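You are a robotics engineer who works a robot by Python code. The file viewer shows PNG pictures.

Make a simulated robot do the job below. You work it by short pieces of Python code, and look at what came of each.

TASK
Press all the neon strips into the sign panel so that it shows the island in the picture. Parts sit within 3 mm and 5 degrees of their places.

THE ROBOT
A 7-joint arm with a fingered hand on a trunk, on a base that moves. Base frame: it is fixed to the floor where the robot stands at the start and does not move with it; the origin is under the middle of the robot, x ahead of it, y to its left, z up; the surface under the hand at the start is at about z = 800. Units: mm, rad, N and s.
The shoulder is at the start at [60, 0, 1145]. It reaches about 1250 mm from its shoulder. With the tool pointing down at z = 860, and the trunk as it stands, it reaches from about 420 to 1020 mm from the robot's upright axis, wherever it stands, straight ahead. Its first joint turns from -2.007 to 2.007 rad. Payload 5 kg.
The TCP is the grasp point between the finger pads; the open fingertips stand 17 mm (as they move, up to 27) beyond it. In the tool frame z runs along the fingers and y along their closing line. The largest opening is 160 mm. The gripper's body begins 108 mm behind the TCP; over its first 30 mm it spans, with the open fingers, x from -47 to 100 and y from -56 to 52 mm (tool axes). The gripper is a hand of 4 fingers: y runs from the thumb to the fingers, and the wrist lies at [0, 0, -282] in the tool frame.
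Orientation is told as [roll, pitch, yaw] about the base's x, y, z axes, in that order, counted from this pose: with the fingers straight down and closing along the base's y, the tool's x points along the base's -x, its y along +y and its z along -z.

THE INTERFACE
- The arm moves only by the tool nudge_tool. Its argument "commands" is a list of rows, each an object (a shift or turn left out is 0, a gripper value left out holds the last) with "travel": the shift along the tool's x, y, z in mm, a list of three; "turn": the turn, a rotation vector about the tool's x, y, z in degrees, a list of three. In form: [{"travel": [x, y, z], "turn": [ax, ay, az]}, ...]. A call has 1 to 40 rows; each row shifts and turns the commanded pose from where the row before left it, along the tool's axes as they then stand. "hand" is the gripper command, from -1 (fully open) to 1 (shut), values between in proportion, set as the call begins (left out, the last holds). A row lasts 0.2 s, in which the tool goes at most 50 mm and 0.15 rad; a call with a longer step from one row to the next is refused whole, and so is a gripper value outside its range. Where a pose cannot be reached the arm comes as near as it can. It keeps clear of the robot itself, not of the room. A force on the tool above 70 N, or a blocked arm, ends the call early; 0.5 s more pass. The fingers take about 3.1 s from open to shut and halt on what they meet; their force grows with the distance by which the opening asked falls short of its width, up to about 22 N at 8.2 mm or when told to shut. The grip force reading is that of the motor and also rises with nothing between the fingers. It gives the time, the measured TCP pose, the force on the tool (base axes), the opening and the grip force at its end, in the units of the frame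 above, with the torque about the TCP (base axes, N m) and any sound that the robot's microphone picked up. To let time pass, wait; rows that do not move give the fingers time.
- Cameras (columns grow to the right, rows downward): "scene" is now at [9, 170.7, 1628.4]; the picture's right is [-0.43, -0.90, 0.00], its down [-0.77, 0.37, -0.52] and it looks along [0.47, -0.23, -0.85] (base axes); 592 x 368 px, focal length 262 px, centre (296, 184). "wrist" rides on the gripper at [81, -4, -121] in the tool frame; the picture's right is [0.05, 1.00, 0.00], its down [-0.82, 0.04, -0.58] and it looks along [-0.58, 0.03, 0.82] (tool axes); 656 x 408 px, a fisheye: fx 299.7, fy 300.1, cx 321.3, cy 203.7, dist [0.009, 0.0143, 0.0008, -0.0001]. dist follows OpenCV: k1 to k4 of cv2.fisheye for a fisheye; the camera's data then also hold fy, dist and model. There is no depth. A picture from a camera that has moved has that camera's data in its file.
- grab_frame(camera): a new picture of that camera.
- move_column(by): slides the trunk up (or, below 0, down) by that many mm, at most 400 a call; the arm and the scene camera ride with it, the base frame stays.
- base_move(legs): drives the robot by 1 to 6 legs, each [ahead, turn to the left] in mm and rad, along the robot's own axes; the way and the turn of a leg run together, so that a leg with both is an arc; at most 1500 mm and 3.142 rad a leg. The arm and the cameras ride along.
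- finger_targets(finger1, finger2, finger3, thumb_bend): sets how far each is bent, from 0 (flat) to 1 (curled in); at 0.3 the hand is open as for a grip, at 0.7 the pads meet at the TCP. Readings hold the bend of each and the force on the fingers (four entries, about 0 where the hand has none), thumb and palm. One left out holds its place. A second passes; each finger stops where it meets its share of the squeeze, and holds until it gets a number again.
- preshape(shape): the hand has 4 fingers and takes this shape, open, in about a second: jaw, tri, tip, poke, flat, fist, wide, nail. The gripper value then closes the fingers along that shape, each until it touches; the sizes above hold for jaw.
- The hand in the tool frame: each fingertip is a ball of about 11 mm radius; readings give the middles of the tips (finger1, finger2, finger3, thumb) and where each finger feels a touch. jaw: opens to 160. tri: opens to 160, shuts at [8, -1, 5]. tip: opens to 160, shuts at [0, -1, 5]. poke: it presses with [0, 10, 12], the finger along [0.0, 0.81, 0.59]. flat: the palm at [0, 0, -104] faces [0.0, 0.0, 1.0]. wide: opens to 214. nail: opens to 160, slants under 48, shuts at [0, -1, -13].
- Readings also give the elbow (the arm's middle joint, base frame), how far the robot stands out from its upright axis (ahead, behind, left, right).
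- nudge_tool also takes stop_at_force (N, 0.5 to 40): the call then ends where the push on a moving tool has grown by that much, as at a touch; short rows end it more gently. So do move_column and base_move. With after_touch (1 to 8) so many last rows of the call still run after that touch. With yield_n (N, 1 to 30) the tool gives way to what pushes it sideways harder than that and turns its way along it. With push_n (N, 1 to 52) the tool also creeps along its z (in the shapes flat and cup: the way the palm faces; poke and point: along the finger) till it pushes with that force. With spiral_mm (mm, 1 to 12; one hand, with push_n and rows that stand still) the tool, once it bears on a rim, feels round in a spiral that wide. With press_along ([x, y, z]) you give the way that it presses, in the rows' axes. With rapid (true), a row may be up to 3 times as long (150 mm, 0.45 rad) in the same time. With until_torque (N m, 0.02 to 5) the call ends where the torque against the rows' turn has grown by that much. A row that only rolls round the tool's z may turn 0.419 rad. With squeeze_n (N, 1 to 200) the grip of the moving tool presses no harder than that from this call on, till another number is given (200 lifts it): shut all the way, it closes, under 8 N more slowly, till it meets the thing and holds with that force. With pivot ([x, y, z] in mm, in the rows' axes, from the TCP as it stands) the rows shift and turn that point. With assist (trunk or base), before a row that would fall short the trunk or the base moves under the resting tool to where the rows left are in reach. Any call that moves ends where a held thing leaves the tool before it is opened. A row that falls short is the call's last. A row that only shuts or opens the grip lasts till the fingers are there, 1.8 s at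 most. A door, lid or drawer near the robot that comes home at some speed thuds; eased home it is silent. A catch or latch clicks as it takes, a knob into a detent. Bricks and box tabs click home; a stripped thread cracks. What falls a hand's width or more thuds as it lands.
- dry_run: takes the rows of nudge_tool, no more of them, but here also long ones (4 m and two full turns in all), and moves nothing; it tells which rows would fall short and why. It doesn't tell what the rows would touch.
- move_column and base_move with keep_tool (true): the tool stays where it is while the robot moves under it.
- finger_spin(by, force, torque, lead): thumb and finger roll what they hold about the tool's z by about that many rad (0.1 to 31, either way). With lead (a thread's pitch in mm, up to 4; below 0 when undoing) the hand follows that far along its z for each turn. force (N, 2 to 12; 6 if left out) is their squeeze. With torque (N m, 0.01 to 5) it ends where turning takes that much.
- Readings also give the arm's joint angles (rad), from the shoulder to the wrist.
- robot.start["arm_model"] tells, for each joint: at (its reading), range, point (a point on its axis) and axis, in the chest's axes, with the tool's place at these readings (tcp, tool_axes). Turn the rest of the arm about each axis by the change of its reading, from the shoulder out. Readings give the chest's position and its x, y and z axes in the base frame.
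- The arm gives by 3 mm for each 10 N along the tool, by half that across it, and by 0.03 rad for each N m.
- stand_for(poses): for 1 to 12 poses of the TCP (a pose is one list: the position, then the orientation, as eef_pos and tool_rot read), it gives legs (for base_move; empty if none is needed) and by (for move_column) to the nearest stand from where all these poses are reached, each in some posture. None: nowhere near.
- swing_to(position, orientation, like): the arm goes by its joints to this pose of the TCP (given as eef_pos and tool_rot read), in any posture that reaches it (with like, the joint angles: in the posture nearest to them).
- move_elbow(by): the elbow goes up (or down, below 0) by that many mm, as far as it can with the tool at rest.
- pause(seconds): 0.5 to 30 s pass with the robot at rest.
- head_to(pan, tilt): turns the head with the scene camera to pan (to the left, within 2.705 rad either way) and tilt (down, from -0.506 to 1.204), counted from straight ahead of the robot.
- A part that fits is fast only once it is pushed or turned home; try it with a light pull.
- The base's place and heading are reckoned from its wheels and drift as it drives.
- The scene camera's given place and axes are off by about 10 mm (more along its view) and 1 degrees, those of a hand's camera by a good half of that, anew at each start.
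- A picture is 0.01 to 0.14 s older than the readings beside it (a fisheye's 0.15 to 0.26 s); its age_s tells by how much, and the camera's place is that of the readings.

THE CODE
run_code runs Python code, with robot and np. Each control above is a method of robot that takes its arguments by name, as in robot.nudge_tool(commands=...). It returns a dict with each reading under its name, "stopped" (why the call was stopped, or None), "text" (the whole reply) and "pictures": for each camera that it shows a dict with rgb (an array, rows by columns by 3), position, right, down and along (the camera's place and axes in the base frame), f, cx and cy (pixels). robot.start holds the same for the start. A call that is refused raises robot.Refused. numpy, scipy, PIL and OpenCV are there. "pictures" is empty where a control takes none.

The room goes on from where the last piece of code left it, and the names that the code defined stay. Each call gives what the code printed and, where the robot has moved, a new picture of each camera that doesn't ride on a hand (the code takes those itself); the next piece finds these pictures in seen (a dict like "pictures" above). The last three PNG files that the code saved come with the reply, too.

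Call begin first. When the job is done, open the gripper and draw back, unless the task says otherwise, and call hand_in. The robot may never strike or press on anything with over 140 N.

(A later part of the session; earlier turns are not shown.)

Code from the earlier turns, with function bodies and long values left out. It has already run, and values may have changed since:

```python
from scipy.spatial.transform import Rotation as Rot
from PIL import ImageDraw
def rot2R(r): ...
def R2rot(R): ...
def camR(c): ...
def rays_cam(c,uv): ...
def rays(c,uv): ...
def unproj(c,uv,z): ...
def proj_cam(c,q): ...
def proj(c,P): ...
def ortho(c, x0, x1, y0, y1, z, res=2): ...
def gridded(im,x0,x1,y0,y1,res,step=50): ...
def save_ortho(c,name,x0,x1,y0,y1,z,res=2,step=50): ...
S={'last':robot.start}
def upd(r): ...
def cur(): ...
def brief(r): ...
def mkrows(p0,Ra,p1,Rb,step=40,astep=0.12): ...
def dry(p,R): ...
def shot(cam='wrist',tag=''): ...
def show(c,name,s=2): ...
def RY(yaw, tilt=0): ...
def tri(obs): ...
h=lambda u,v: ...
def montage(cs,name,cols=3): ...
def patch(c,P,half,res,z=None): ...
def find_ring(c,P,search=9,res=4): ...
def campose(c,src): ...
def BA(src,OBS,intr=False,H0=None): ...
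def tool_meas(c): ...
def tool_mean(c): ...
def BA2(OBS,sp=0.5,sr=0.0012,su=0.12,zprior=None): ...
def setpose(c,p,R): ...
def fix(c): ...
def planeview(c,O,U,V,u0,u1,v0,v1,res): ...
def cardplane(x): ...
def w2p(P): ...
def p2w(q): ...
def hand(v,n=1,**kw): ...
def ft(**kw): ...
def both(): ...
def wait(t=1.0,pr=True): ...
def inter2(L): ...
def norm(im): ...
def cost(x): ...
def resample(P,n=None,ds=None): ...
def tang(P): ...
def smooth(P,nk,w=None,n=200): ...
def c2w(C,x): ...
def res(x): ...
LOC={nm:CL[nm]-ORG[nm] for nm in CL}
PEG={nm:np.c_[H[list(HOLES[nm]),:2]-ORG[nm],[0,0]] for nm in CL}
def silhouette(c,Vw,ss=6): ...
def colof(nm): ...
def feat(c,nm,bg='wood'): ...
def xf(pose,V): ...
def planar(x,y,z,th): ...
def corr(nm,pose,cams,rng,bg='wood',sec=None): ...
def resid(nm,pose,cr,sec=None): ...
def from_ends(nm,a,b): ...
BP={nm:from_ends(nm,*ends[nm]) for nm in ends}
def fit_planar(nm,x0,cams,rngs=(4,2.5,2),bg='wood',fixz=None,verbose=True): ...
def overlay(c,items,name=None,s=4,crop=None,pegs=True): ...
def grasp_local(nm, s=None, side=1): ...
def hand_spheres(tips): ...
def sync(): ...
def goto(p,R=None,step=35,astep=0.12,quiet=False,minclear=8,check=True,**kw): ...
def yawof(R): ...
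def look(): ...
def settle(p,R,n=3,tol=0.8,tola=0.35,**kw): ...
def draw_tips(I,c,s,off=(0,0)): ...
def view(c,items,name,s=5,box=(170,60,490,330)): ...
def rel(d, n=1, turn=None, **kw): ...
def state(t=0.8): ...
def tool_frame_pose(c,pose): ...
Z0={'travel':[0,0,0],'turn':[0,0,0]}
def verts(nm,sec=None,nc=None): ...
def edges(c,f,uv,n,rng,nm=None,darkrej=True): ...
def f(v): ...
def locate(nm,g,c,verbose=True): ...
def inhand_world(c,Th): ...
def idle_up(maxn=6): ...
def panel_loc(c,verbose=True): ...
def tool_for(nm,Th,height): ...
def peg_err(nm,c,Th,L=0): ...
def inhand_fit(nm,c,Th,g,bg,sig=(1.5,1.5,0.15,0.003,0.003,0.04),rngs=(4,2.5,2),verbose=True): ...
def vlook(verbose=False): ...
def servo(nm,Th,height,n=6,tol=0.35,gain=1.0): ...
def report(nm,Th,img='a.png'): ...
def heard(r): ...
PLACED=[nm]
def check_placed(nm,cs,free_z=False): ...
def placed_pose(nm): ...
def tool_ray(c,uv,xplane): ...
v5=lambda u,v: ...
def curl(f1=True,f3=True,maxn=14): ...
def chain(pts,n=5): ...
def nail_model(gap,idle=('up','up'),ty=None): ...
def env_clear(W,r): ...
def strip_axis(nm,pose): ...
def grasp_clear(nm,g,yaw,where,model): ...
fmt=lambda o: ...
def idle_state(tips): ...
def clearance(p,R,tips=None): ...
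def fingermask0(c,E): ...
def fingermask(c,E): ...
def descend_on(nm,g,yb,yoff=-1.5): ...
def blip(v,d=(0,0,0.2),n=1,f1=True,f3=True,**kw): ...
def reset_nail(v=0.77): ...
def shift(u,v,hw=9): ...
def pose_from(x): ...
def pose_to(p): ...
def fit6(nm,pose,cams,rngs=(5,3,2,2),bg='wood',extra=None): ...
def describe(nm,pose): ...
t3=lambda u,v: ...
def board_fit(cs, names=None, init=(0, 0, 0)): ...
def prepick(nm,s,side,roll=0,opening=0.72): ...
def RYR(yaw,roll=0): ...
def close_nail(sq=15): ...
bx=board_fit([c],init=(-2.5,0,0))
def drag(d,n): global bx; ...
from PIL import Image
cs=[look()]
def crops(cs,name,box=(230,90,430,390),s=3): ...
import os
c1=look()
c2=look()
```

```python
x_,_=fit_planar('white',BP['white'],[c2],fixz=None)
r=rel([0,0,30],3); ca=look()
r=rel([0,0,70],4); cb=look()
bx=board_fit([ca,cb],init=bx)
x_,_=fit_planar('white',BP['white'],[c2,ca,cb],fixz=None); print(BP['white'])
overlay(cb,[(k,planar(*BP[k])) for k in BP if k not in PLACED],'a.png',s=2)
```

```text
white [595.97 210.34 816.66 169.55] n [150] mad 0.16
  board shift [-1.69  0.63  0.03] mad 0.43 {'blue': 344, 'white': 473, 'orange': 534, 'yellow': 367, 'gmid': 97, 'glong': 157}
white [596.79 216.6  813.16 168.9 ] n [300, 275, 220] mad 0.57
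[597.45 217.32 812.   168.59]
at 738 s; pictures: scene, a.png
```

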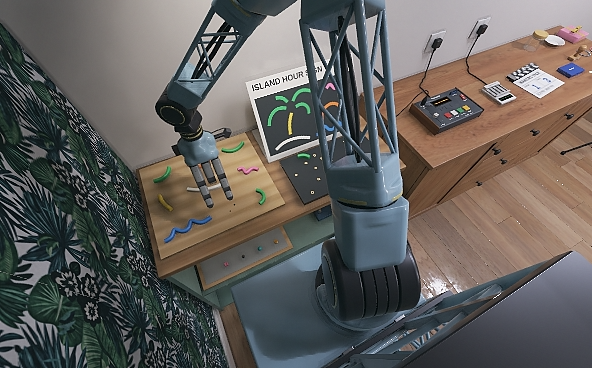

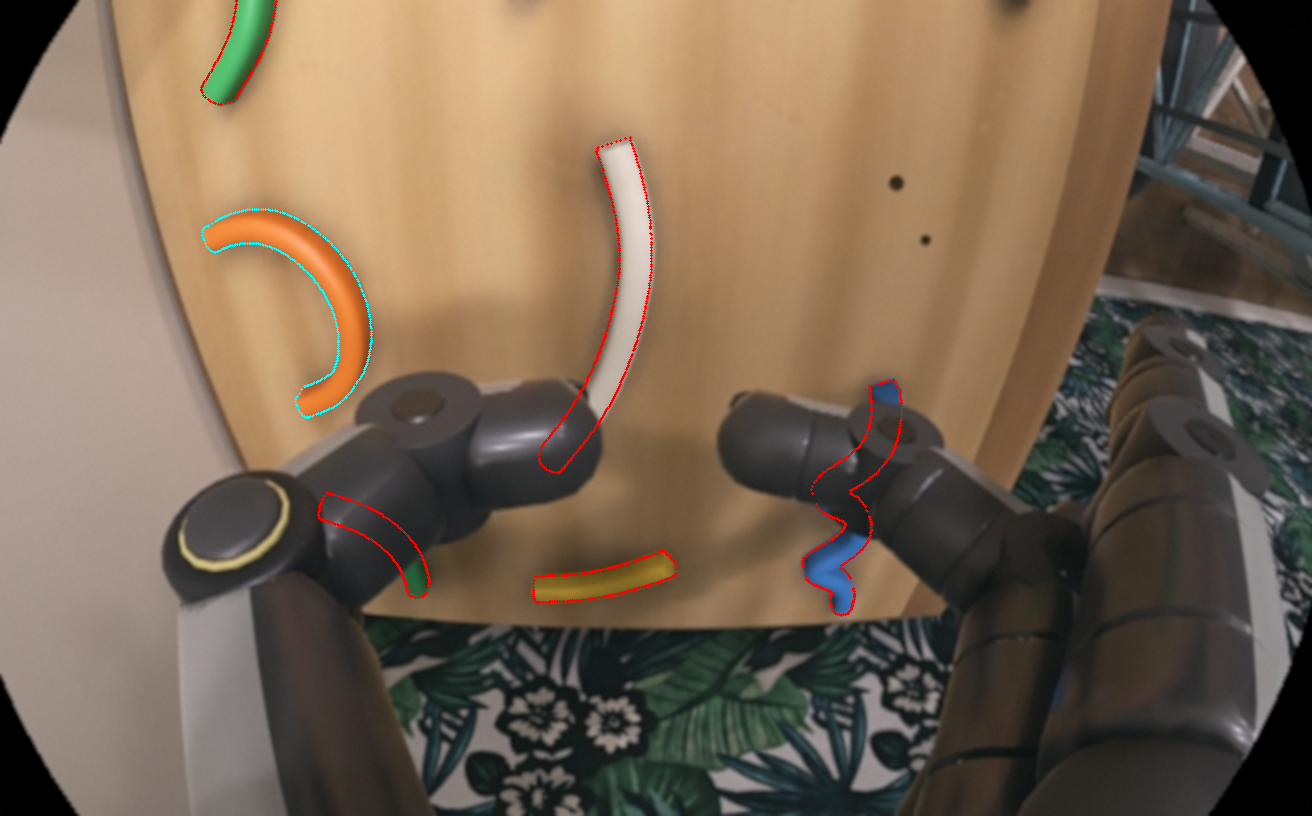

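```python
HUB=np.array([490.,60,930])
def uyaw():
    # unwrapped yaw from joint 7
    r=S['last']; y=yawof(rot2R(r['tool_rot'])); q=r['joint angles']; p=r['eef_pos']
    est=-np.degrees(q[6])-51+np.degrees(np.arctan2(p[1],p[0]-60))
    return y+360*np.round((est-y)/360)
def dry_path(way):
    p0,Ra=S['cmd']; y0=uyaw(); rows=[]
    for p,y in way:
        p=np.array(p,float); n=int(np.ceil(max(abs(y-y0)/60,1e-3))); 
        for i in range(n):
            pa=p0+(p-p0)*i/n; pb=p0+(p-p0)*(i+1)/n; ya=y0+(y-y0)*i/n
            rows.append({'travel':[float(v) for v in RY(ya).T@(pb-pa)],'turn':[0,0,float(-(y-y0)/n)]})
        p0=p; y0=y
    return robot.dry_run(commands=rows)['text']
print(uyaw())
tests={'yellow pick':((600,368,810),[-157]),'yellow place':((472,-162,823),[-192,168]),'blue pick':((468,325,810),[72,129]),'blue place':((400,-320,823),[65,123,-237]),
'glong pick':((733,60,810),[65]),'glong place':((517,-118,823),[121,-239]),'gmid pick':((715,350,810),[91,122]),'gmid place':((558,-210,823),[112,125,-235,-248]),
'white place':((400,-180,823),[80]),'pink place':((564,-360,823),[143,-217]),'pink pick':((612,56,810),[108]),'park':((440,179,810),[0,-180])}
for k,(p,ys) in tests.items():
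    for y in ys:
        t=dry_path([(HUB,np.clip(y,-150,80)),(np.array(p)+[0,0,90],y),(p,y)])
        print(k,y,t[:260].replace('\n',' '))
```

```text
89.03798513880916
yellow pick -157 every row is in reach fingertips at the last pose, as now bent (base frame): [[677.0, 267.0, 823.0], [610.0, 348.0, 822.0], [622.0, 242.0, 824.0], [592.0, 390.0, 824.0]]
yellow place -192 every row is in reach fingertips at the last pose, as now bent (base frame): [[477.0, -289.0, 836.0], [469.0, -184.0, 835.0], [418.0, -277.0, 837.0], [478.0, -139.0, 837.0]]
yellow place 168 would fall short: row 3, 4 (row 3: joint 7 at its end (1 is at the shoulder); short by 63.0 mm and 0.436 rad; another posture of the arm reaches the last pose; with assist the robot looks for a place from which the rows are in reach) fingertips at the last pos
blue pick 72 every row is in reach fingertips at the last pose, as now bent (base frame): [[343.0, 335.0, 823.0], [448.0, 332.0, 822.0], [361.0, 392.0, 824.0], [492.0, 318.0, 824.0]]
blue pick 129 every row is in reach fingertips at the last pose, as now bent (base frame): [[393.0, 224.0, 823.0], [452.0, 311.0, 822.0], [354.0, 270.0, 824.0], [488.0, 340.0, 824.0]]
blue place 65 every row is in reach fingertips at the last pose, as now bent (base frame): [[277.0, -295.0, 836.0], [381.0, -311.0, 835.0], [302.0, -240.0, 837.0], [423.0, -330.0, 837.0]]
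blue place 123 would fall short: row 2, 3 (row 2: joint 6, 7 at its end (1 is at the shoulder); short by 46.0 mm and 0.087 rad; another posture of the arm reaches the last pose; with assist the robot looks for a place from which the rows are in reach) fingertips at the last 
blue place -237 every row is in reach fingertips at the last pose, as now bent (base frame): [[315.0, -412.0, 836.0], [383.0, -332.0, 835.0], [281.0, -362.0, 837.0], [422.0, -307.0, 837.0]]
glong pick 65 every row is in reach fingertips at the last pose, as now bent (base frame): [[610.0, 85.0, 823.0], [714.0, 69.0, 822.0], [635.0, 140.0, 824.0], [756.0, 50.0, 824.0]]
glong place 121 every row is in reach fingertips at the last pose, as now bent (base frame): [[428.0, -207.0, 836.0], [500.0, -129.0, 835.0], [397.0, -156.0, 837.0], [539.0, -106.0, 837.0]]
glong place -239 every row is in reach fingertips at the last pose, as now bent (base frame): [[429.0, -207.0, 836.0], [500.0, -129.0, 835.0], [397.0, -156.0, 837.0], [539.0, -106.0, 837.0]]
gmid pick 91 every row is in reach fingertips at the last pose, as now bent (base frame): [[594.0, 318.0, 823.0], [694.0, 350.0, 822.0], [592.0, 378.0, 824.0], [740.0, 351.0, 824.0]]
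gmid pick 122 every row is in reach fingertips at the last pose, as now bent (base frame): [[628.0, 259.0, 823.0], [698.0, 338.0, 822.0], [595.0, 310.0, 824.0], [737.0, 363.0, 824.0]]
gmid place 112 every row is in reach fingertips at the last pose, as now bent (base frame): [[457.0, -284.0, 836.0], [539.0, -218.0, 835.0], [433.0, -229.0, 837.0], [582.0, -201.0, 837.0]]
gmid place 125 would fall short: row 3 (row 3: joint 7 at its end (1 is at the shoulder); short by 67.0 mm and 0.017 rad; another posture of the arm reaches the last pose; with assist the robot looks for a place from which the rows are in reach) fingertips at the last pose, 
gmid place -235 every row is in reach fingertips at the last pose, as now bent (base frame): [[476.0, -305.0, 836.0], [541.0, -223.0, 835.0], [441.0, -256.0, 837.0], [579.0, -196.0, 837.0]]
gmid place -248 every row is in reach fingertips at the last pose, as now bent (base frame): [[457.0, -284.0, 836.0], [539.0, -218.0, 835.0], [433.0, -229.0, 837.0], [582.0, -201.0, 837.0]]
white place 80 every row is in reach fingertips at the last pose, as now bent (base frame): [[275.0, -188.0, 836.0], [380.0, -176.0, 835.0], [284.0, -129.0, 837.0], [425.0, -184.0, 837.0]]
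pink place 143 would fall short: row 3, 4 (row 3: joint 7 at its end (1 is at the shoulder); short by 136.0 mm and 0.349 rad; another posture of the arm reaches the last pose; with assist the robot looks for a place from which the rows are in reach) fingertips at the last po
pink place -217 every row is in reach fingertips at the last pose, as now bent (base frame): [[515.0, -476.0, 835.0], [552.0, -378.0, 835.0], [467.0, -441.0, 837.0], [580.0, -341.0, 837.0]]
pink pick 108 every row is in reach fingertips at the last pose, as now bent (base frame): [[506.0, -11.0, 823.0], [592.0, 49.0, 822.0], [486.0, 46.0, 824.0], [636.0, 63.0, 824.0]]
park 0 every row is in reach fingertips at the last pose, as now bent (base frame): [[411.0, 302.0, 823.0], [441.0, 201.0, 822.0], [471.0, 303.0, 824.0], [441.0, 155.0, 824.0]]
park -180 every row is in reach fingertips at the last pose, as now bent (base frame): [[471.0, 56.0, 823.0], [441.0, 157.0, 822.0], [411.0, 55.0, 824.0], [441.0, 203.0, 824.0]]
at 738 s; pictures: scene
```

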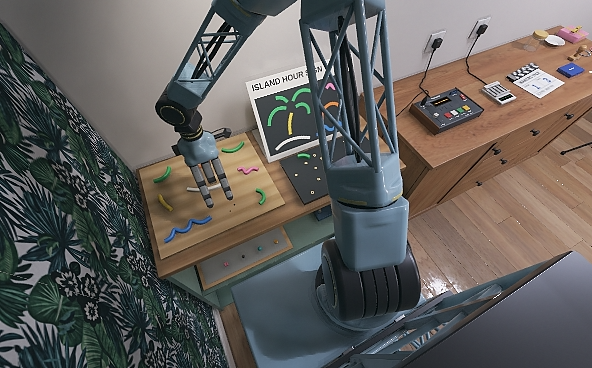

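```python
for s in (26,31,36,39,44,49):
    g,yp,gb,yb=prepick('yellow',s,-1)
    print('   ',s,{k:int(v) for k,v in grasp_clear('yellow',g,yp,'board',nail_model(23,('up','up'))).items() if v<25})
def plan_img(items,name,box,sc=2.2,strips='board',extra=None):
    x0,x1,y0,y1=box; I=Image.new('RGB',(int((y1-y0)*sc),int((x1-x0)*sc)),(235,225,205)); d=ImageDraw.Draw(I)
    P=lambda x,y:((y1-y)*sc,(x1-x)*sc)
    d.rectangle([*P(790,423),*P(412,-2)],outline=(120,80,30)); d.rectangle([*P(586.5,-60.5),*P(382,-429)],outline=(0,0,0)); d.line([*P(900,457),*P(200,457)],fill=(0,90,0),width=3); d.line([*P(621,-22),*P(621,-448)],fill=(0,0,0),width=3); d.line([*P(812,500),*P(812,-500)],fill=(90,90,90),width=3)
    col={'blue':(40,100,220),'white':(255,255,255),'orange':(255,120,20),'yellow':(230,190,0),'pink':(240,100,170)}
    for k in BP:
        for where in ('board','panel'):
            if where=='board' and k in PLACED: continue
            pose=planar(*BP[k]) if where=='board' else placed_pose(k)
            A=xf(pose,np.c_[LOC[k],np.zeros(len(LOC[k]))]); cc=col.get(k,(30,160,60))
            solid=where=='board' or k in PLACED
            d.line([P(a[0],a[1]) for a in A[::2]],fill=cc,width=int(11.4*sc) if solid else int(3*sc),joint='curve')
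            for j,q in enumerate(xf(pose,PEG[k])):
                u,v=P(q[0],q[1]); r_=(2.75 if j==0 else 1.8)*sc; d.ellipse([u-r_,v-r_,u+r_,v+r_],fill=(0,0,0))
    for p,yaw,M in items:
        W=M[:,:3]@RY(yaw).T+p
        for w,r_,m in zip(W,M[:,3],M):
            u,v=P(w[0],w[1]); low=m[2]>-40
            d.ellipse([u-r_*sc,v-r_*sc,u+r_*sc,v+r_*sc],outline=(200,0,0) if low else (170,170,200))
    I.save(name)
g,yp,gb,yb=prepick('yellow',36,-1)
plan_img([(gb,yb,nail_model(23,('droop','droop'))),(xf(placed_pose('yellow'),np.r_[g,0]),yp,nail_model(18))],'a.png',(330,830,-460,480),sc=1.6)
```

```text
yellow grasp [586.24 366.37 812.  ] yawp 169.2 yawb -154.6 pick {'white': -9} place {}
    26 {'left': 16, 'white': 1}
yellow grasp [590.8  368.47 812.  ] yawp 167.7 yawb -156.1 pick {'white': -8} place {}
    31 {'left': 13, 'white': 2}
yellow grasp [595.41 370.43 812.  ] yawp 165.8 yawb -158.0 pick {'white': -8} place {}
    36 {'left': 10, 'white': 2}
yellow grasp [598.22 371.53 812.  ] yawp 164.5 yawb -159.3 pick {'white': -9} place {}
    39 {'left': 9, 'white': 1}
yellow grasp [602.95 373.2  812.  ] yawp 161.9 yawb -161.8 pick {'left': 6, 'white': -9} place {}
    44 {'left': 6, 'white': 0}
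yellow grasp [607.75 374.65 812.  ] yawp 159.1 yawb -164.7 pick {'left': 4, 'white': -11} place {}
    49 {'left': 4, 'white': 0}
yellow grasp [595.41 370.43 812.  ] yawp 165.8 yawb -158.0 pick {'white': -8} place {}
at 738 s; pictures: a.png
```

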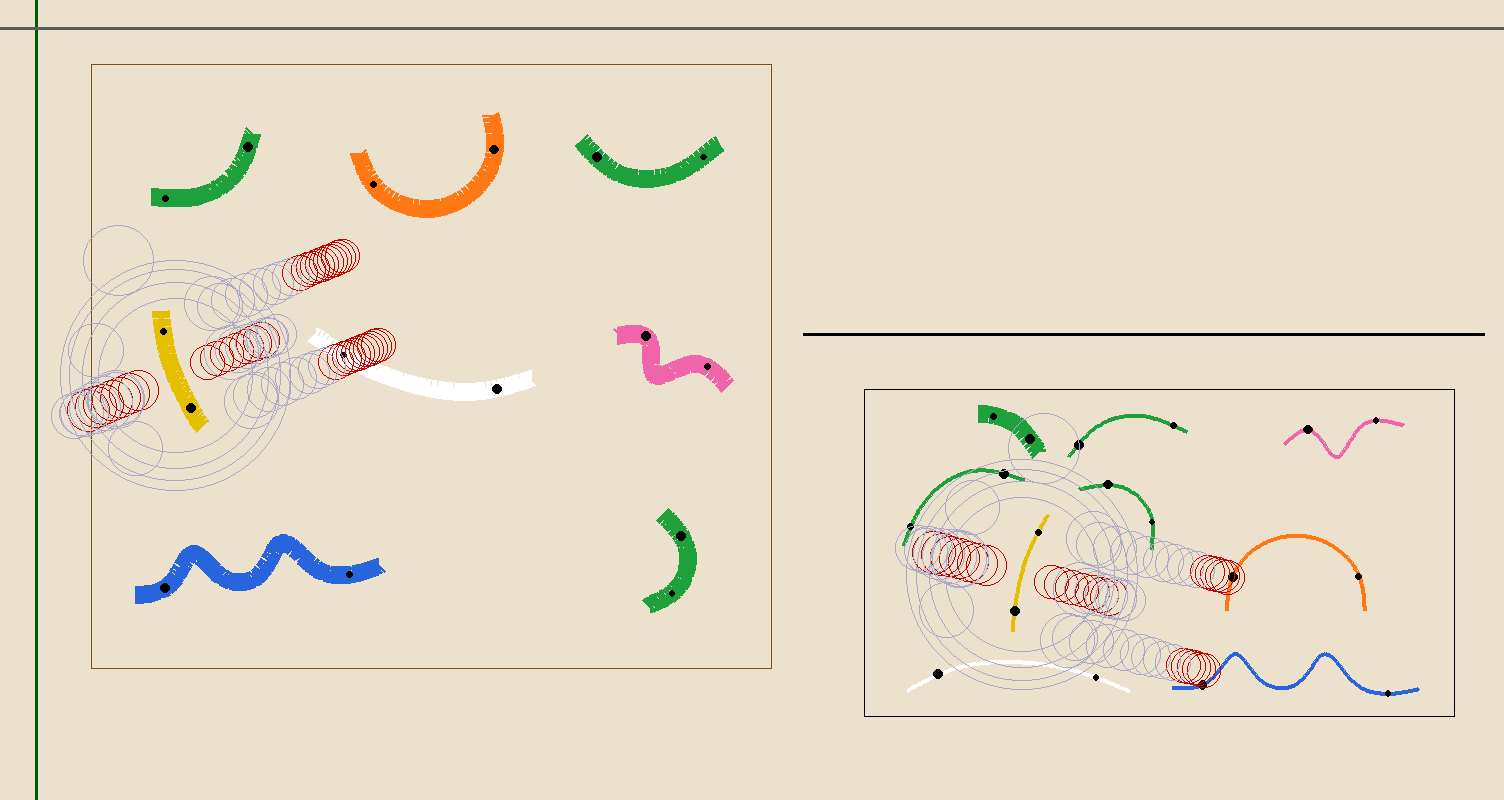

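```python
def gclear(nm,g,yaw,where,model,roll=0,pose=None,th=None):
    if pose is None:
        pose=planar(*BP[nm]) if where=='board' else placed_pose(nm); th=BP[nm][3] if where=='board' else 0
    R=RYR(yaw+th,roll); p=xf(pose,np.r_[g,0])-R@np.array([0,-1.7,-2])
    W=model[:,:3]@R.T+p; r=model[:,3]; out=env_clear(W,r)
    for k in BP:
        if k==nm or (where=='board' and k in PLACED): continue
        A=strip_axis(k,planar(*BP[k]) if where=='board' else placed_pose(k))
        out[k]=(np.linalg.norm(W[:,None]-A[None],axis=2)-r[:,None]-5.7).min()
    return out
def table(nm,side,ss,roll=0):
    for s in ss:
        g,yp=grasp_local(nm,s,side); yb=(yp+BP[nm][3]+180)%360-180
        print(nm,side,s,'yp %.0f yb %.0f'%(yp,yb),'PICK',fmt(gclear(nm,g,yp,'board',nail_model(23,('droop','droop')),roll)),'PLACE',fmt(gclear(nm,g,yp,'panel',nail_model(20),roll)))
table('glong',1,range(35,76,5)); table('glong',1,range(35,76,5),-3)
table('white',1,range(30,110,8))
table('gmid',-1,range(20,50,4))
```

```text
glong 1 35 yp 102 yb -108 PICK {'back': -51} PLACE {'white': -9, 'gsmall': -3}
glong 1 40 yp 109 yb -100 PICK {'back': -50} PLACE {'white': -3, 'gsmall': 5}
glong 1 45 yp 115 yb -94 PICK {'back': -48} PLACE {'white': -2}
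glong 1 50 yp 121 yb -88 PICK {'back': -47} PLACE {'white': -3}
glong 1 55 yp 127 yb -83 PICK {'back': -49} PLACE {'white': -5}
glong 1 60 yp 132 yb -77 PICK {'back': -50} PLACE {'white': -7}
glong 1 65 yp 138 yb -71 PICK {'back': -51} PLACE {'white': -9}
glong 1 70 yp 143 yb -66 PICK {'back': -51} PLACE {'white': -9}
glong 1 75 yp 148 yb -61 PICK {'back': -51} PLACE {'white': -6}
glong 1 35 yp 102 yb -108 PICK {'back': -50} PLACE {'white': -2, 'gsmall': -4}
glong 1 40 yp 109 yb -100 PICK {'back': -49} PLACE {'white': 1, 'gsmall': 5}
glong 1 45 yp 115 yb -94 PICK {'back': -47} PLACE {'white': 1}
glong 1 50 yp 121 yb -88 PICK {'back': -46} PLACE {'white': 1}
glong 1 55 yp 127 yb -83 PICK {'back': -48} PLACE {'white': 0}
glong 1 60 yp 132 yb -77 PICK {'back': -50} PLACE {'white': -2}
glong 1 65 yp 138 yb -71 PICK {'back': -50} PLACE {'white': -3}
glong 1 70 yp 143 yb -66 PICK {'back': -51} PLACE {'white': -2}
glong 1 75 yp 148 yb -61 PICK {'back': -50} PLACE {'white': -1}
white 1 30 yp -71 yb 98 PICK {} PLACE {'glong': 0}
white 1 38 yp -76 yb 93 PICK {} PLACE {'glong': -4}
white 1 46 yp -81 yb 88 PICK {'blue': 0} PLACE {'glong': -4}
white 1 54 yp -85 yb 83 PICK {'blue': -14} PLACE {'yellow': 2, 'gsmall': -3, 'glong': -1}
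white 1 62 yp -89 yb 80 PICK {'blue': -13} PLACE {'yellow': -7, 'gsmall': -8, 'gmid': 1, 'glong': -3}
white 1 70 yp -92 yb 77 PICK {'blue': -11} PLACE {'yellow': -13, 'gsmall': 4, 'gmid': -9, 'gcurl': 4, 'glong': -5}
white 1 78 yp -94 yb 74 PICK {'blue': -12} PLACE {'yellow': -6, 'gmid': -2, 'gcurl': -1, 'glong': -5}
white 1 86 yp -97 yb 72 PICK {'blue': -15} PLACE {'yellow': 3, 'gsmall': -1, 'gcurl': -4, 'glong': -2}
white 1 94 yp -100 yb 69 PICK {'blue': -15} PLACE {'gsmall': -9, 'gmid': 5, 'gcurl': -4, 'glong': 1}
white 1 102 yp -103 yb 66 PICK {'blue': -11} PLACE {'gsmall': 0, 'gmid': -7, 'gcurl': 0}
gmid -1 20 yp 132 yb -28 PICK {'left': -9, 'back': -14} PLACE {'orange': -9, 'gcurl': -6}
gmid -1 24 yp 126 yb -33 PICK {'left': -7, 'back': -19} PLACE {'orange': -7, 'gcurl': -6}
gmid -1 28 yp 121 yb -39 PICK {'left': -5, 'back': -24} PLACE {'orange': -7, 'gcurl': -6}
gmid -1 32 yp 114 yb -45 PICK {'left': -1, 'back': -29} PLACE {'card': 5, 'orange': -9, 'gcurl': -7}
gmid -1 36 yp 109 yb -51 PICK {'left': 4, 'back': -33} PLACE {'card': 1, 'orange': -9, 'gcurl': -7}
gmid -1 40 yp 103 yb -56 PICK {'back': -35} PLACE {'card': -1, 'orange': -4, 'gcurl': -7}
gmid -1 44 yp 98 yb -62 PICK {'back': -37} PLACE {'card': -3, 'orange': 2, 'gcurl': -7}
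gmid -1 48 yp 92 yb -67 PICK {'back': -38} PLACE {'card': -4, 'gcurl': -7}
at 738 s; pictures: none, as the robot has not moved
```

```python
import itertools
REM=[k for k in BP if k not in PLACED]
LEN={k:(len(LOC[k])-1)*0.5 for k in LOC}
OPT={}
Md=nail_model(23,('droop','droop')); Mu=nail_model(20)
for k in REM:
    OPT[k]=[]
    for side in (1,-1):
        for s in np.arange(14,LEN[k]-13,3.):
            for roll in (0,-3):
                g,yp=grasp_local(k,s,side)
                a=gclear(k,g,yp,'board',Md,roll); b=gclear(k,g,yp,'panel',Mu,roll)
                if min(b['card'],b['gsmall'])<3: continue
                park=min(a['left'],a['back'],a['card'])<6
                if park and k not in('glong','gmid'): continue
                # curvature at the pinch
                C=LOC[k]; i=int(s*2); t1=C[i]-C[i-12]; t2=C[i+12]-C[i]; kink=abs(np.degrees(np.arctan2(t1[0]*t2[1]-t1[1]*t2[0],t1@t2)))
                OPT[k].append(dict(side=side,s=s,roll=roll,a=a,b=b,park=park,kink=kink,yp=yp))
    print(k,len(OPT[k]))
def best(k,placed):
    bb=None
    for o in OPT[k]:
        pc=min([20]+[o['a'][j] for j in REM if j!=k and j not in placed]) if not o['park'] else 20
        qc=min([20,o['b']['card'],o['b']['gsmall']]+[o['b'][j] for j in placed])
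        cost=max(0,5-pc)**1.5*1.5+max(0,5-qc)**1.5*2+abs(o['s']-LEN[k]/2)*0.1+(2 if o['roll'] else 0)+max(0,o['kink']-14)*0.4
        if bb is None or cost<bb[0]: bb=(cost,o,pc,qc)
    return bb
from functools import lru_cache
@lru_cache(None)
def solve(placed):
    if len(placed)==len(REM): return 0,()
    out=[]
    for k in REM:
        if k in placed: continue
        c_=best(k,placed)[0]; r_=solve(frozenset(placed|{k})); out.append((c_+r_[0],(k,)+r_[1]))
    return min(out)
for first in REM:
    r_=solve(frozenset({first})); print(first,'%.1f'%(best(first,frozenset())[0]+r_[0]),r_[1])
tot,order=solve(frozenset()); pl=frozenset()
for k in order:
    c_,o,pc,qc=best(k,pl); print(k,'side',o['side'],'s',o['s'],'roll',o['roll'],'yp %.0f'%o['yp'],'park',o['park'],'kink %.0f'%o['kink'],'pick %.1f place %.1f cost %.1f'%(pc,qc,c_)); pl=pl|{k}
```

```text
blue 174
white 138
orange 24
yellow 16
pink 38
gmid 13
gcurl 42
glong 44
blue 52.3 ('glong', 'gmid', 'gcurl', 'orange', 'pink', 'white', 'yellow')
white 11.7 ('glong', 'gmid', 'yellow', 'blue', 'gcurl', 'orange', 'pink')
orange 86.3 ('glong', 'gmid', 'white', 'yellow', 'gcurl', 'blue', 'pink')
yellow 72.3 ('blue', 'glong', 'white', 'gmid', 'gcurl', 'orange', 'pink')
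pink 15.7 ('glong', 'gmid', 'gcurl', 'white', 'yellow', 'blue', 'orange')
gmid 11.4 ('gcurl', 'glong', 'pink', 'white', 'yellow', 'blue', 'orange')
gcurl 67.7 ('glong', 'gmid', 'pink', 'white', 'yellow', 'blue', 'orange')
glong 11.4 ('white', 'gmid', 'yellow', 'blue', 'gcurl', 'orange', 'pink')
glong side 1 s 50.0 roll 0 yp 121 park True kink 7 pick 20.0 place 20.0 cost 0.0
white side 1 s 23.0 roll 0 yp -67 park False kink 3 pick 20.0 place 6.3 cost 5.0
gmid side -1 s 29.0 roll 0 yp 119 park True kink 9 pick 20.0 place 7.3 cost 1.3
yellow side -1 s 38.0 roll 0 yp 165 park False kink 3 pick 20.0 place 13.6 cost 0.1
blue side 1 s 98.0 roll 0 yp -49 park False kink 15 pick 20.0 place 20.0 cost 0.6
gcurl side 1 s 47.0 roll 0 yp -149 park False kink 13 pick 20.0 place 6.1 cost 1.0
orange side 1 s 101.0 roll 0 yp -129 park False kink 8 pick 20.0 place 7.2 cost 3.0
pink side -1 s 53.0 roll 0 yp 147 park False kink 4 pick 20.0 place 20.0 cost 0.5
at 738 s; pictures: none, as the robot has not moved
```

```python
def travel(p,yaw,roll=0,step=35,minclear=8,tilt=0):
    # straight line, turning the way the wrist can wind; yaw is unwrapped
    p=np.array(p,float); p0=S['cmd'][0].copy(); y0=uyaw(); n=int(np.ceil(max(abs(yaw-y0)/110,1e-3)))
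    for i in range(1,n+1):
        R=RY(y0+(yaw-y0)*i/n)
        if i==n: R=RY(yaw,tilt)@Rot.from_euler('x',roll,degrees=True).as_matrix()
        r=goto(p0+(p-p0)*i/n,R,step=step,quiet=True,minclear=minclear)
    print('at',r['eef_pos'],'uyaw %.1f'%uyaw(),'q',r['joint angles'],r['stopped']); return r
nm='white'; g,yp,gb,yb=prepick(nm,41,1)
reset_nail(0.72)
travel(gb+[0,0,60],yb)
c,x_=descend_on(nm,g,yb,yoff=-1.7)
view(c,[(nm,planar(*x_))],'a.png',s=4,box=(170,60,490,380))
```

```text
white grasp [584.75 188.07 812.  ] yawp -77.8 yawb 90.8 pick {} place {}
at [585.1, 188.1, 872.9] uyaw 90.5 q [0.246, 0.71, 0.733, 2.089, -0.812, 0.649, -2.1] None
  pose [595.91 216.45 812.   169.18] grasp point in tool [ 0.98  2.15 60.72]
  pose [596.6  216.94 812.   168.98] grasp point in tool [ 1.23 -2.37 31.09]
  pose [596.35 217.58 812.   169.51] grasp point in tool [-0.52 -1.37 16.17]
  pose [596.34 217.63 812.   169.53] grasp point in tool [-0.55 -1.42 16.23]
  pos [584.0, 188.5, 812.8] F [0.4, -0.6, 1.2] T [-0.02, 0.09, -0.04] gap 23.0 gf 0.0 ff [0.6, 0.0, 0.0, 0.0, 0.1, 0.0] tips [[29.9, 118.1, -9.4], [0.0, 22.1, -11.2], [-30.0, 125.5, -14.9], [0.0, -23.8, -13.6]]
  pose [596.71 217.64 812.   169.27] grasp point in tool [ 1.17 -0.92  0.52]
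  pos [582.3, 188.5, 810.5] F [-0.3, 0.0, 4.8] T [0.01, 0.04, -0.02] gap 22.3 gf 0.0 ff [0.0, 2.2, 0.1, 0.0, 2.0, 0.0] tips [[29.7, 121.7, -12.7], [-0.2, 21.6, -11.7], [-30.0, 125.5, -14.9], [0.0, -23.8, -13.6]]
[None, [-0.6, 19.1, -1.6], None, [0.2, -23.8, -0.6]]
  pose [595.53 217.17 812.   169.28] grasp point in tool [ 0.96 -0.86 -1.44]
at 756 s; pictures: scene, a.png
```

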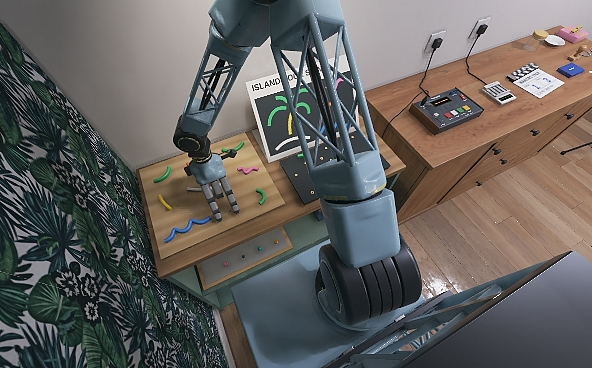

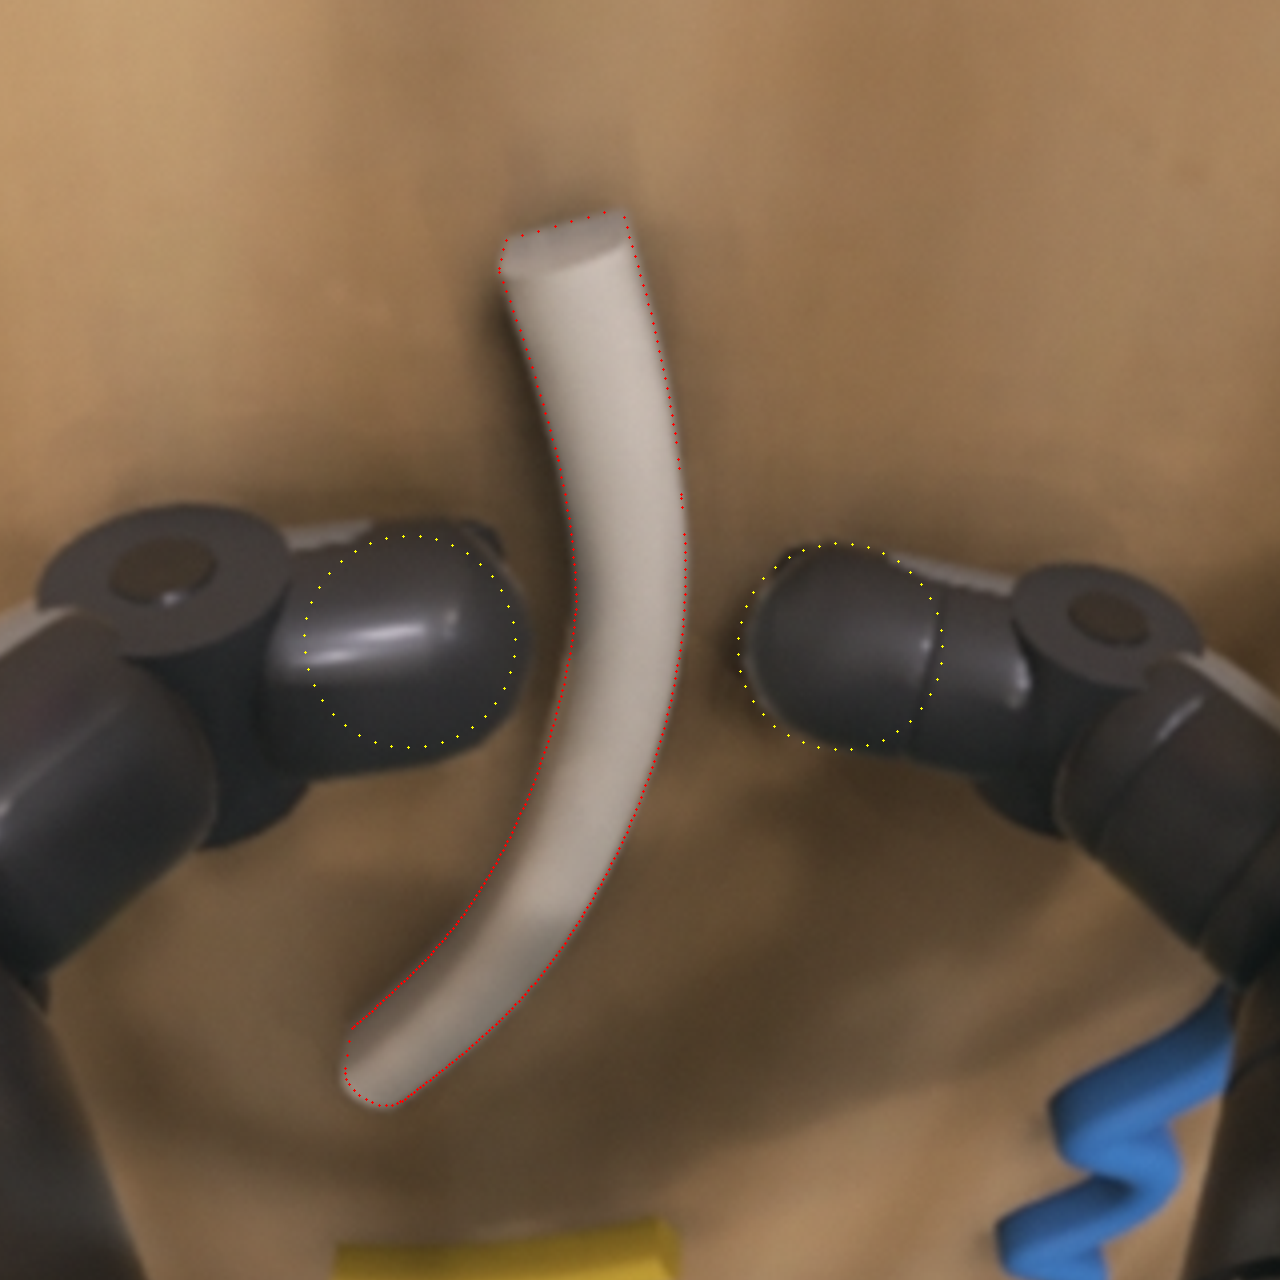

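```python
def grab(nm,g,rows=8,sq=15):
    r=upd(robot.nudge_tool(commands=[Z0]*rows,hand=1.0,squeeze_n=sq,push_n=3))
    print('  closed: gap',r['finger_gap'],'ff',r['finger forces'],'tips',r['fingertips'],'F',r['contact_force'],r['stopped'])
    c1=look(); x_,_=locate(nm,g,c1); return c1,x_,tool_frame_pose(c1,planar(*x_))
c1,x_,Th=grab(nm,g)
print(S['last'].get('touch'))
r=rel([0,0,24],3); print(r['stopped'],r['contact_force'],r['finger forces'])
idle_up()
c2=look(); Th2=inhand_fit(nm,c2,Th,g,'wood')
view(c1,[(nm,inhand_world(c1,Th))],'a.png',s=3,box=(170,60,490,380))
view(c2,[(nm,inhand_world(c2,Th2))],'b.png',s=3,box=(170,60,490,380))
```

```text
closed: gap 5.3 ff [3.6, 9.3, 3.8, 0.1, 12.2, 0.1] tips [[30.3, 115.9, -7.2], [0.1, 10.5, -11.8], [-29.7, 115.8, -7.0], [-0.6, -16.8, -13.9]] F [0.5, 0.0, 6.5] None
  pose [595.78 218.13 812.   169.36] grasp point in tool [ 0.65 -1.5   0.28]
[[29.9, 114.2, 3.6], [0.5, 3.8, -10.3], [-29.6, 113.5, 3.9], [-1.4, -7.6, -8.7]]
None [-0.3, -0.5, 0.0] [0.0, 10.9, 0.1, 0.0, 10.8, 0.1]
idle 5 [0.11, 0.74, 0.11, 0.59] [[29.8, 112.0, -5.2], [0.1, 10.5, -11.8], [-29.5, 111.8, -4.9], [-0.6, -16.8, -13.9]] [0.0, 11.0, 0.1, 0.1, 10.8, 0.0] 10.8
  in hand: n 257 mad 0.14 shift [-0.28 -0.04  0.04] turn [ 0.02  0.05 -0.67] grow 0.82
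at 770 s; pictures: scene, a.png, b.png
```

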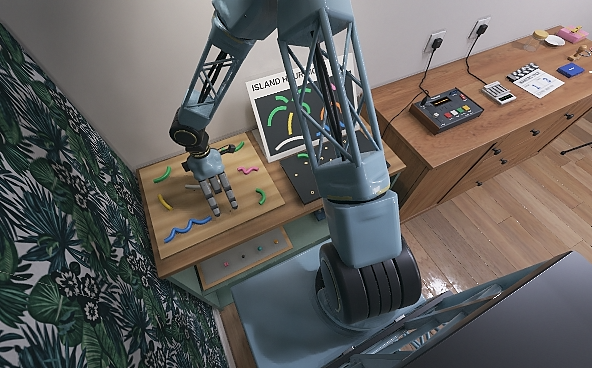

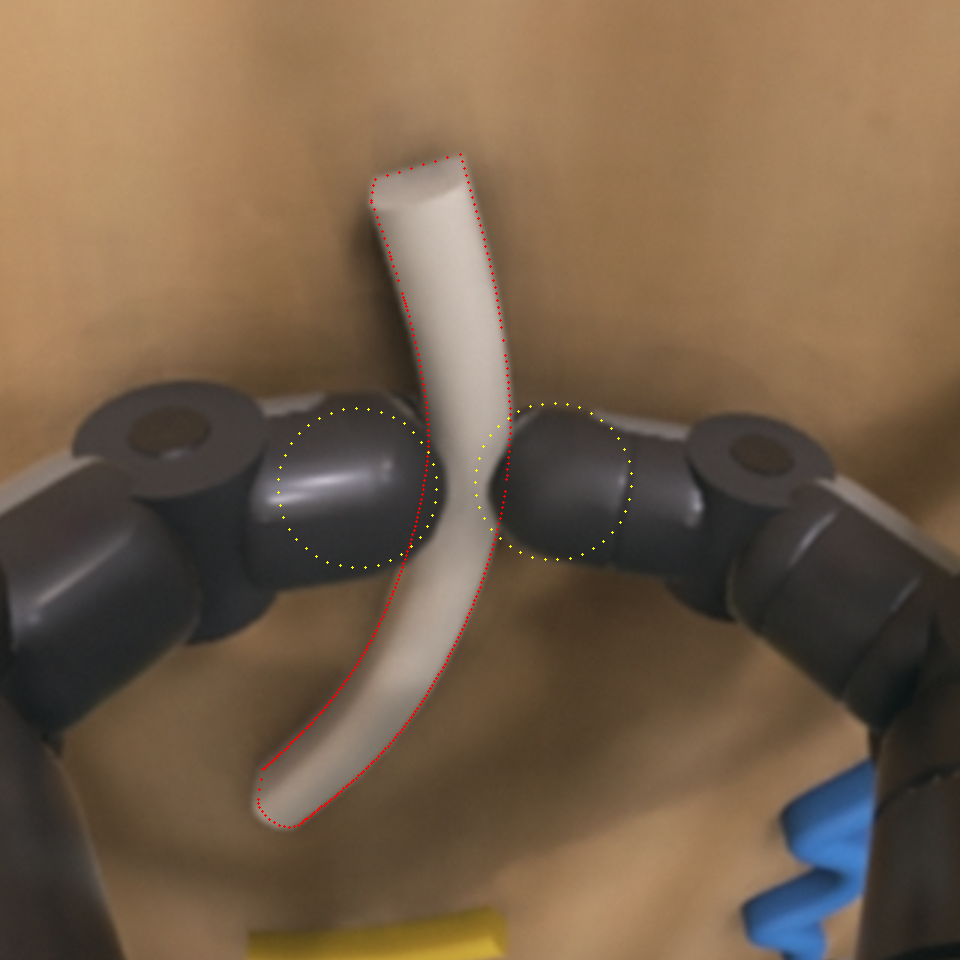

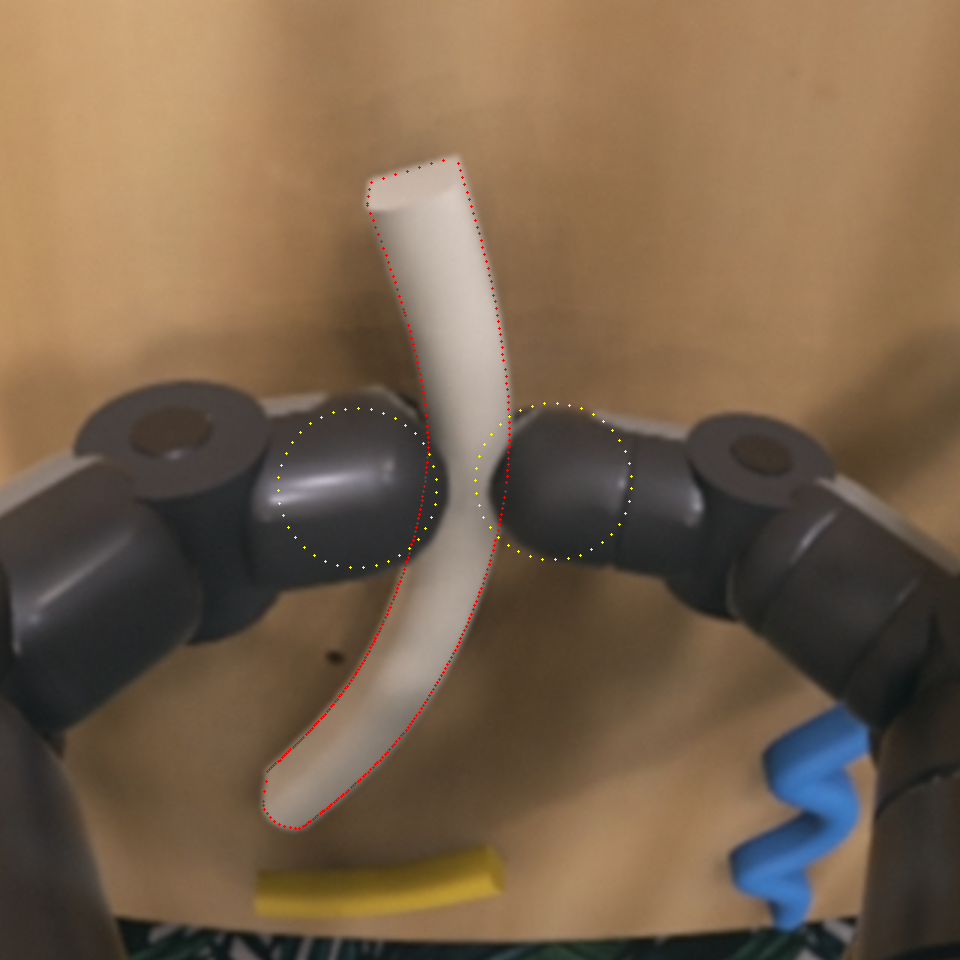

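```python
for i in range(3):
    r=ft(finger1=0.0,finger3=0.0)
r=wait(1.0); print(r['text'])
```

```text
{'finger1': 0.0, 'finger3': 0.0} gap 117.7 [[29.8, 112.1, -4.2], [0.1, 10.5, -11.8], [-30.3, 113.8, -6.0], [-0.6, -16.8, -13.9]] [0.12, 0.74, 0.11, 0.59] [0.0, 11.1, 0.1, 0.0, 10.8, 0.0] 10.9
{'finger1': 0.0, 'finger3': 0.0} gap 123.9 [[30.4, 118.9, -8.9], [0.1, 10.5, -11.8], [-29.7, 125.3, -15.7], [-0.6, -16.8, -13.9]] [0.06, 0.74, 0.0, 0.59] [0.1, 10.9, 0.0, 0.0, 10.8, 0.1] 11.0
{'finger1': 0.0, 'finger3': 0.0} gap 120.0 [[29.4, 114.7, -6.7], [0.1, 10.5, -11.8], [-29.5, 126.1, -16.0], [-0.6, -16.8, -13.9]] [0.09, 0.74, 0.0, 0.59] [0.1, 11.1, 0.0, 0.0, 10.8, 0.0] 10.6
  gap 119.9 [[29.4, 114.7, -6.7], [0.1, 10.5, -11.8], [-29.5, 126.1, -16.0], [-0.6, -16.8, -13.9]] [0.09, 0.74, 0.0, 0.59] [0.0, 10.9, 0.1, 0.0, 10.8, 0.0] 10.9
clock: 773.8
eef_pos: [581.5, 187.7, 833.0]
tool_rot: [0.002, 0.005, 1.581]
contact_force: [1.0, -0.5, -0.3]
mean force: [-0.08, 0.14, -0.26]
torque: [-0.02, 0.04, 0.03]
finger_gap: 119.9
finger_force: 10.9
shape: fingers
bend: [0.09, 0.74, 0.0, 0.59]
finger forces: [0.0, 10.9, 0.1, 0.0, 10.8, 0.0]
fingertips: [[29.4, 114.7, -6.7], [0.1, 10.5, -11.8], [-29.5, 126.1, -16.0], [-0.6, -16.8, -13.9]]
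touch: [-, [1.3, 4.4, -9.2], -, [-0.2, -7.7, -9.3]]
joint angles: [0.195, 0.763, 0.665, 2.093, -0.874, 0.593, -2.049]
elbow: [425.2, -45.4, 1481.8]
trunk travel left (down, up): [-500.0, 490.0]
robot x, y, heading: [-0.7, 2.5, -0.002]
stands out: [668.0, 310.0, 350.0, 350.0]
chest position: [-0.5, 0.7, 1145.0]
chest axes: [[1.0, 0.0, -0.0001], [0.0, 1.0, -0.0001], [0.0001, 0.0001, 1.0]]
head pan, tilt: [-0.443, 1.019]
at 774 s; pictures: scene
```

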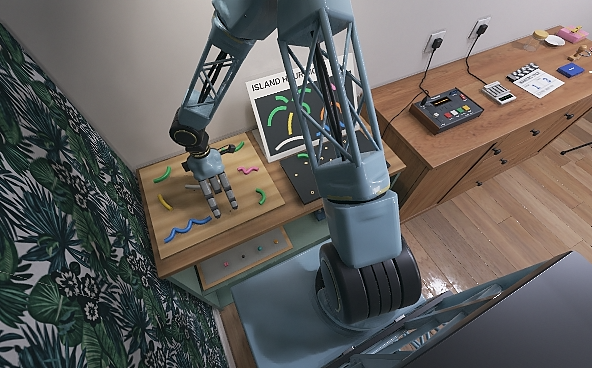

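```python
for i in range(6):
    r=ft(finger1=0.0)
    if r['bend'][0]<0.025: break
r=wait(1.0)
```

```text
{'finger1': 0.0} gap 120.6 [[29.9, 115.1, -6.4], [0.1, 10.5, -11.8], [-30.4, 129.1, -16.4], [-0.6, -16.8, -13.9]] [0.08, 0.74, 0.0, 0.59] [0.1, 11.0, 0.0, 0.0, 10.8, 0.0] 11.3
{'finger1': 0.0} gap 120.3 [[29.9, 114.8, -5.1], [0.1, 10.5, -11.8], [-30.4, 129.1, -16.4], [-0.6, -16.8, -13.9]] [0.09, 0.74, 0.0, 0.59] [0.0, 10.9, 0.0, 0.0, 10.8, 0.0] 11.0
{'finger1': 0.0} gap 120.0 [[29.9, 114.8, -5.9], [0.1, 10.5, -11.8], [-30.4, 129.1, -16.4], [-0.6, -16.8, -13.9]] [0.1, 0.74, 0.0, 0.59] [0.0, 11.0, 0.0, 0.1, 10.8, 0.0] 10.9
{'finger1': 0.0} gap 119.0 [[29.7, 112.3, -4.6], [0.1, 10.5, -11.8], [-30.4, 129.1, -16.4], [-0.6, -16.8, -13.9]] [0.1, 0.74, 0.0, 0.59] [0.0, 11.0, 0.1, 0.0, 10.8, 0.1] 10.7
{'finger1': 0.0} gap 118.1 [[30.1, 111.5, -3.5], [0.1, 10.5, -11.8], [-30.4, 129.1, -16.4], [-0.6, -16.8, -13.9]] [0.11, 0.74, 0.0, 0.59] [0.0, 11.0, 0.1, 0.1, 10.8, 0.0] 11.1
{'finger1': 0.0} gap 118.1 [[30.1, 111.5, -3.5], [0.1, 10.5, -11.8], [-30.4, 129.1, -16.4], [-0.6, -16.8, -13.9]] [0.11, 0.74, 0.0, 0.59] [0.1, 11.2, 0.1, 0.0, 10.9, 0.0] 10.8
  gap 118.1 [[30.1, 111.5, -3.5], [0.1, 10.5, -11.8], [-30.4, 129.1, -16.4], [-0.6, -16.8, -13.9]] [0.11, 0.74, 0.0, 0.59] [0.0, 11.0, 0.0, 0.0, 10.8, 0.0] 11.1
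at 780 s; pictures: scene
```

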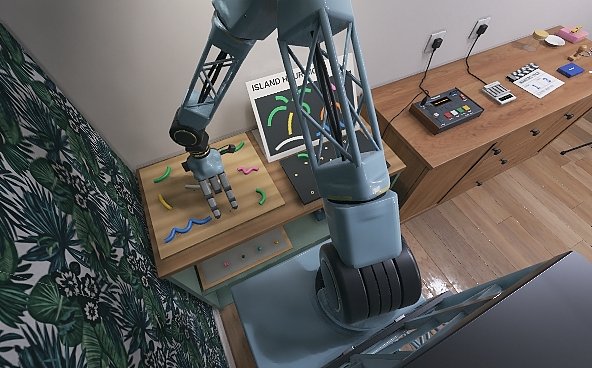

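```python
r=ft(finger1=0.2); r=ft(finger1=0.2); r=ft(finger1=0.0); r=wait(1.0); r=ft(finger1=0.0); r=wait(1.0)
```

```text
{'finger1': 0.2} gap 118.2 [[30.1, 111.5, -3.5], [0.1, 10.5, -11.8], [-30.4, 129.1, -16.4], [-0.6, -16.8, -13.9]] [0.11, 0.74, 0.0, 0.59] [0.0, 10.9, 0.0, 0.0, 10.8, 0.1] 10.5
{'finger1': 0.2} gap 118.2 [[29.7, 112.3, -5.0], [0.1, 10.5, -11.8], [-30.4, 129.1, -16.4], [-0.6, -16.8, -13.9]] [0.11, 0.74, 0.0, 0.59] [0.1, 11.0, 0.0, 0.0, 10.7, 0.0] 10.4
{'finger1': 0.0} gap 118.3 [[29.7, 112.3, -5.0], [0.1, 10.5, -11.8], [-30.4, 129.1, -16.4], [-0.6, -16.8, -13.9]] [0.11, 0.74, 0.0, 0.59] [0.0, 11.0, 0.0, 0.0, 10.8, 0.0] 11.5
  gap 118.3 [[30.3, 113.1, -4.8], [0.1, 10.5, -11.8], [-30.4, 129.1, -16.4], [-0.6, -16.8, -13.9]] [0.11, 0.74, 0.0, 0.59] [0.1, 11.0, 0.1, 0.1, 10.8, 0.0] 10.8
{'finger1': 0.0} gap 117.1 [[29.8, 110.7, -4.0], [0.1, 10.5, -11.8], [-30.4, 129.1, -16.4], [-0.6, -16.8, -13.9]] [0.12, 0.74, 0.0, 0.59] [0.0, 11.1, 0.0, 0.0, 10.8, 0.0] 10.7
  gap 116.2 [[30.2, 109.9, -2.7], [0.1, 10.5, -11.8], [-30.4, 129.1, -16.4], [-0.6, -16.8, -13.9]] [0.13, 0.74, 0.0, 0.59] [0.0, 10.9, 0.0, 0.0, 10.8, 0.1] 10.9
at 786 s; pictures: scene
```

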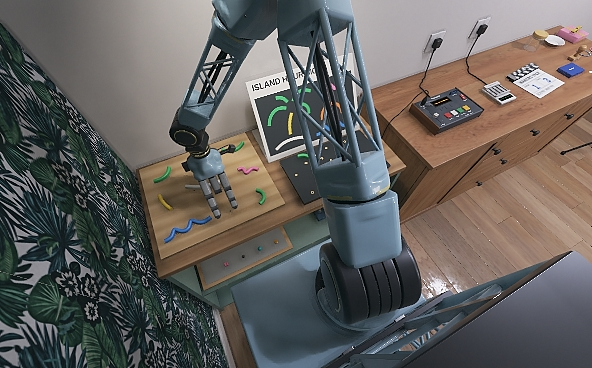

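```python
r=upd(robot.nudge_tool(commands=[Z0],squeeze_n=20)); print(r['shape'],r['finger forces'],r['bend'])
for i in range(3):
    r=ft(finger1=0.0,finger3=0.0)
    if r['bend'][0]<0.025: break
r=wait(1.0)
```

```text
fingers [0.0, 11.1, 0.0, 0.0, 10.8, 0.1] [0.12, 0.74, 0.0, 0.59]
{'finger1': 0.0, 'finger3': 0.0} gap 122.9 [[30.6, 118.1, -8.7], [0.1, 10.5, -11.8], [-30.1, 128.5, -18.1], [-0.6, -16.8, -13.9]] [0.06, 0.74, 0.0, 0.59] [0.0, 11.0, 0.0, 0.0, 10.8, 0.0] 11.3
{'finger1': 0.0, 'finger3': 0.0} gap 128.5 [[30.0, 123.2, -13.9], [0.1, 10.5, -11.8], [-30.1, 128.5, -18.1], [-0.6, -16.8, -13.9]] [0.03, 0.74, 0.0, 0.59] [0.0, 11.0, 0.0, 0.1, 10.8, 0.1] 11.4
{'finger1': 0.0, 'finger3': 0.0} gap 131.7 [[29.6, 125.8, -16.1], [0.1, 10.5, -11.8], [-30.1, 128.5, -18.1], [-0.6, -16.8, -13.9]] [0.0, 0.74, 0.0, 0.59] [0.0, 11.1, 0.1, 0.1, 10.7, 0.0] 10.7
  gap 131.7 [[29.6, 125.8, -16.1], [0.1, 10.5, -11.8], [-30.1, 128.5, -18.1], [-0.6, -16.8, -13.9]] [0.0, 0.74, 0.0, 0.59] [0.1, 11.0, 0.0, 0.1, 10.8, 0.0] 10.7
at 790 s; pictures: scene
```

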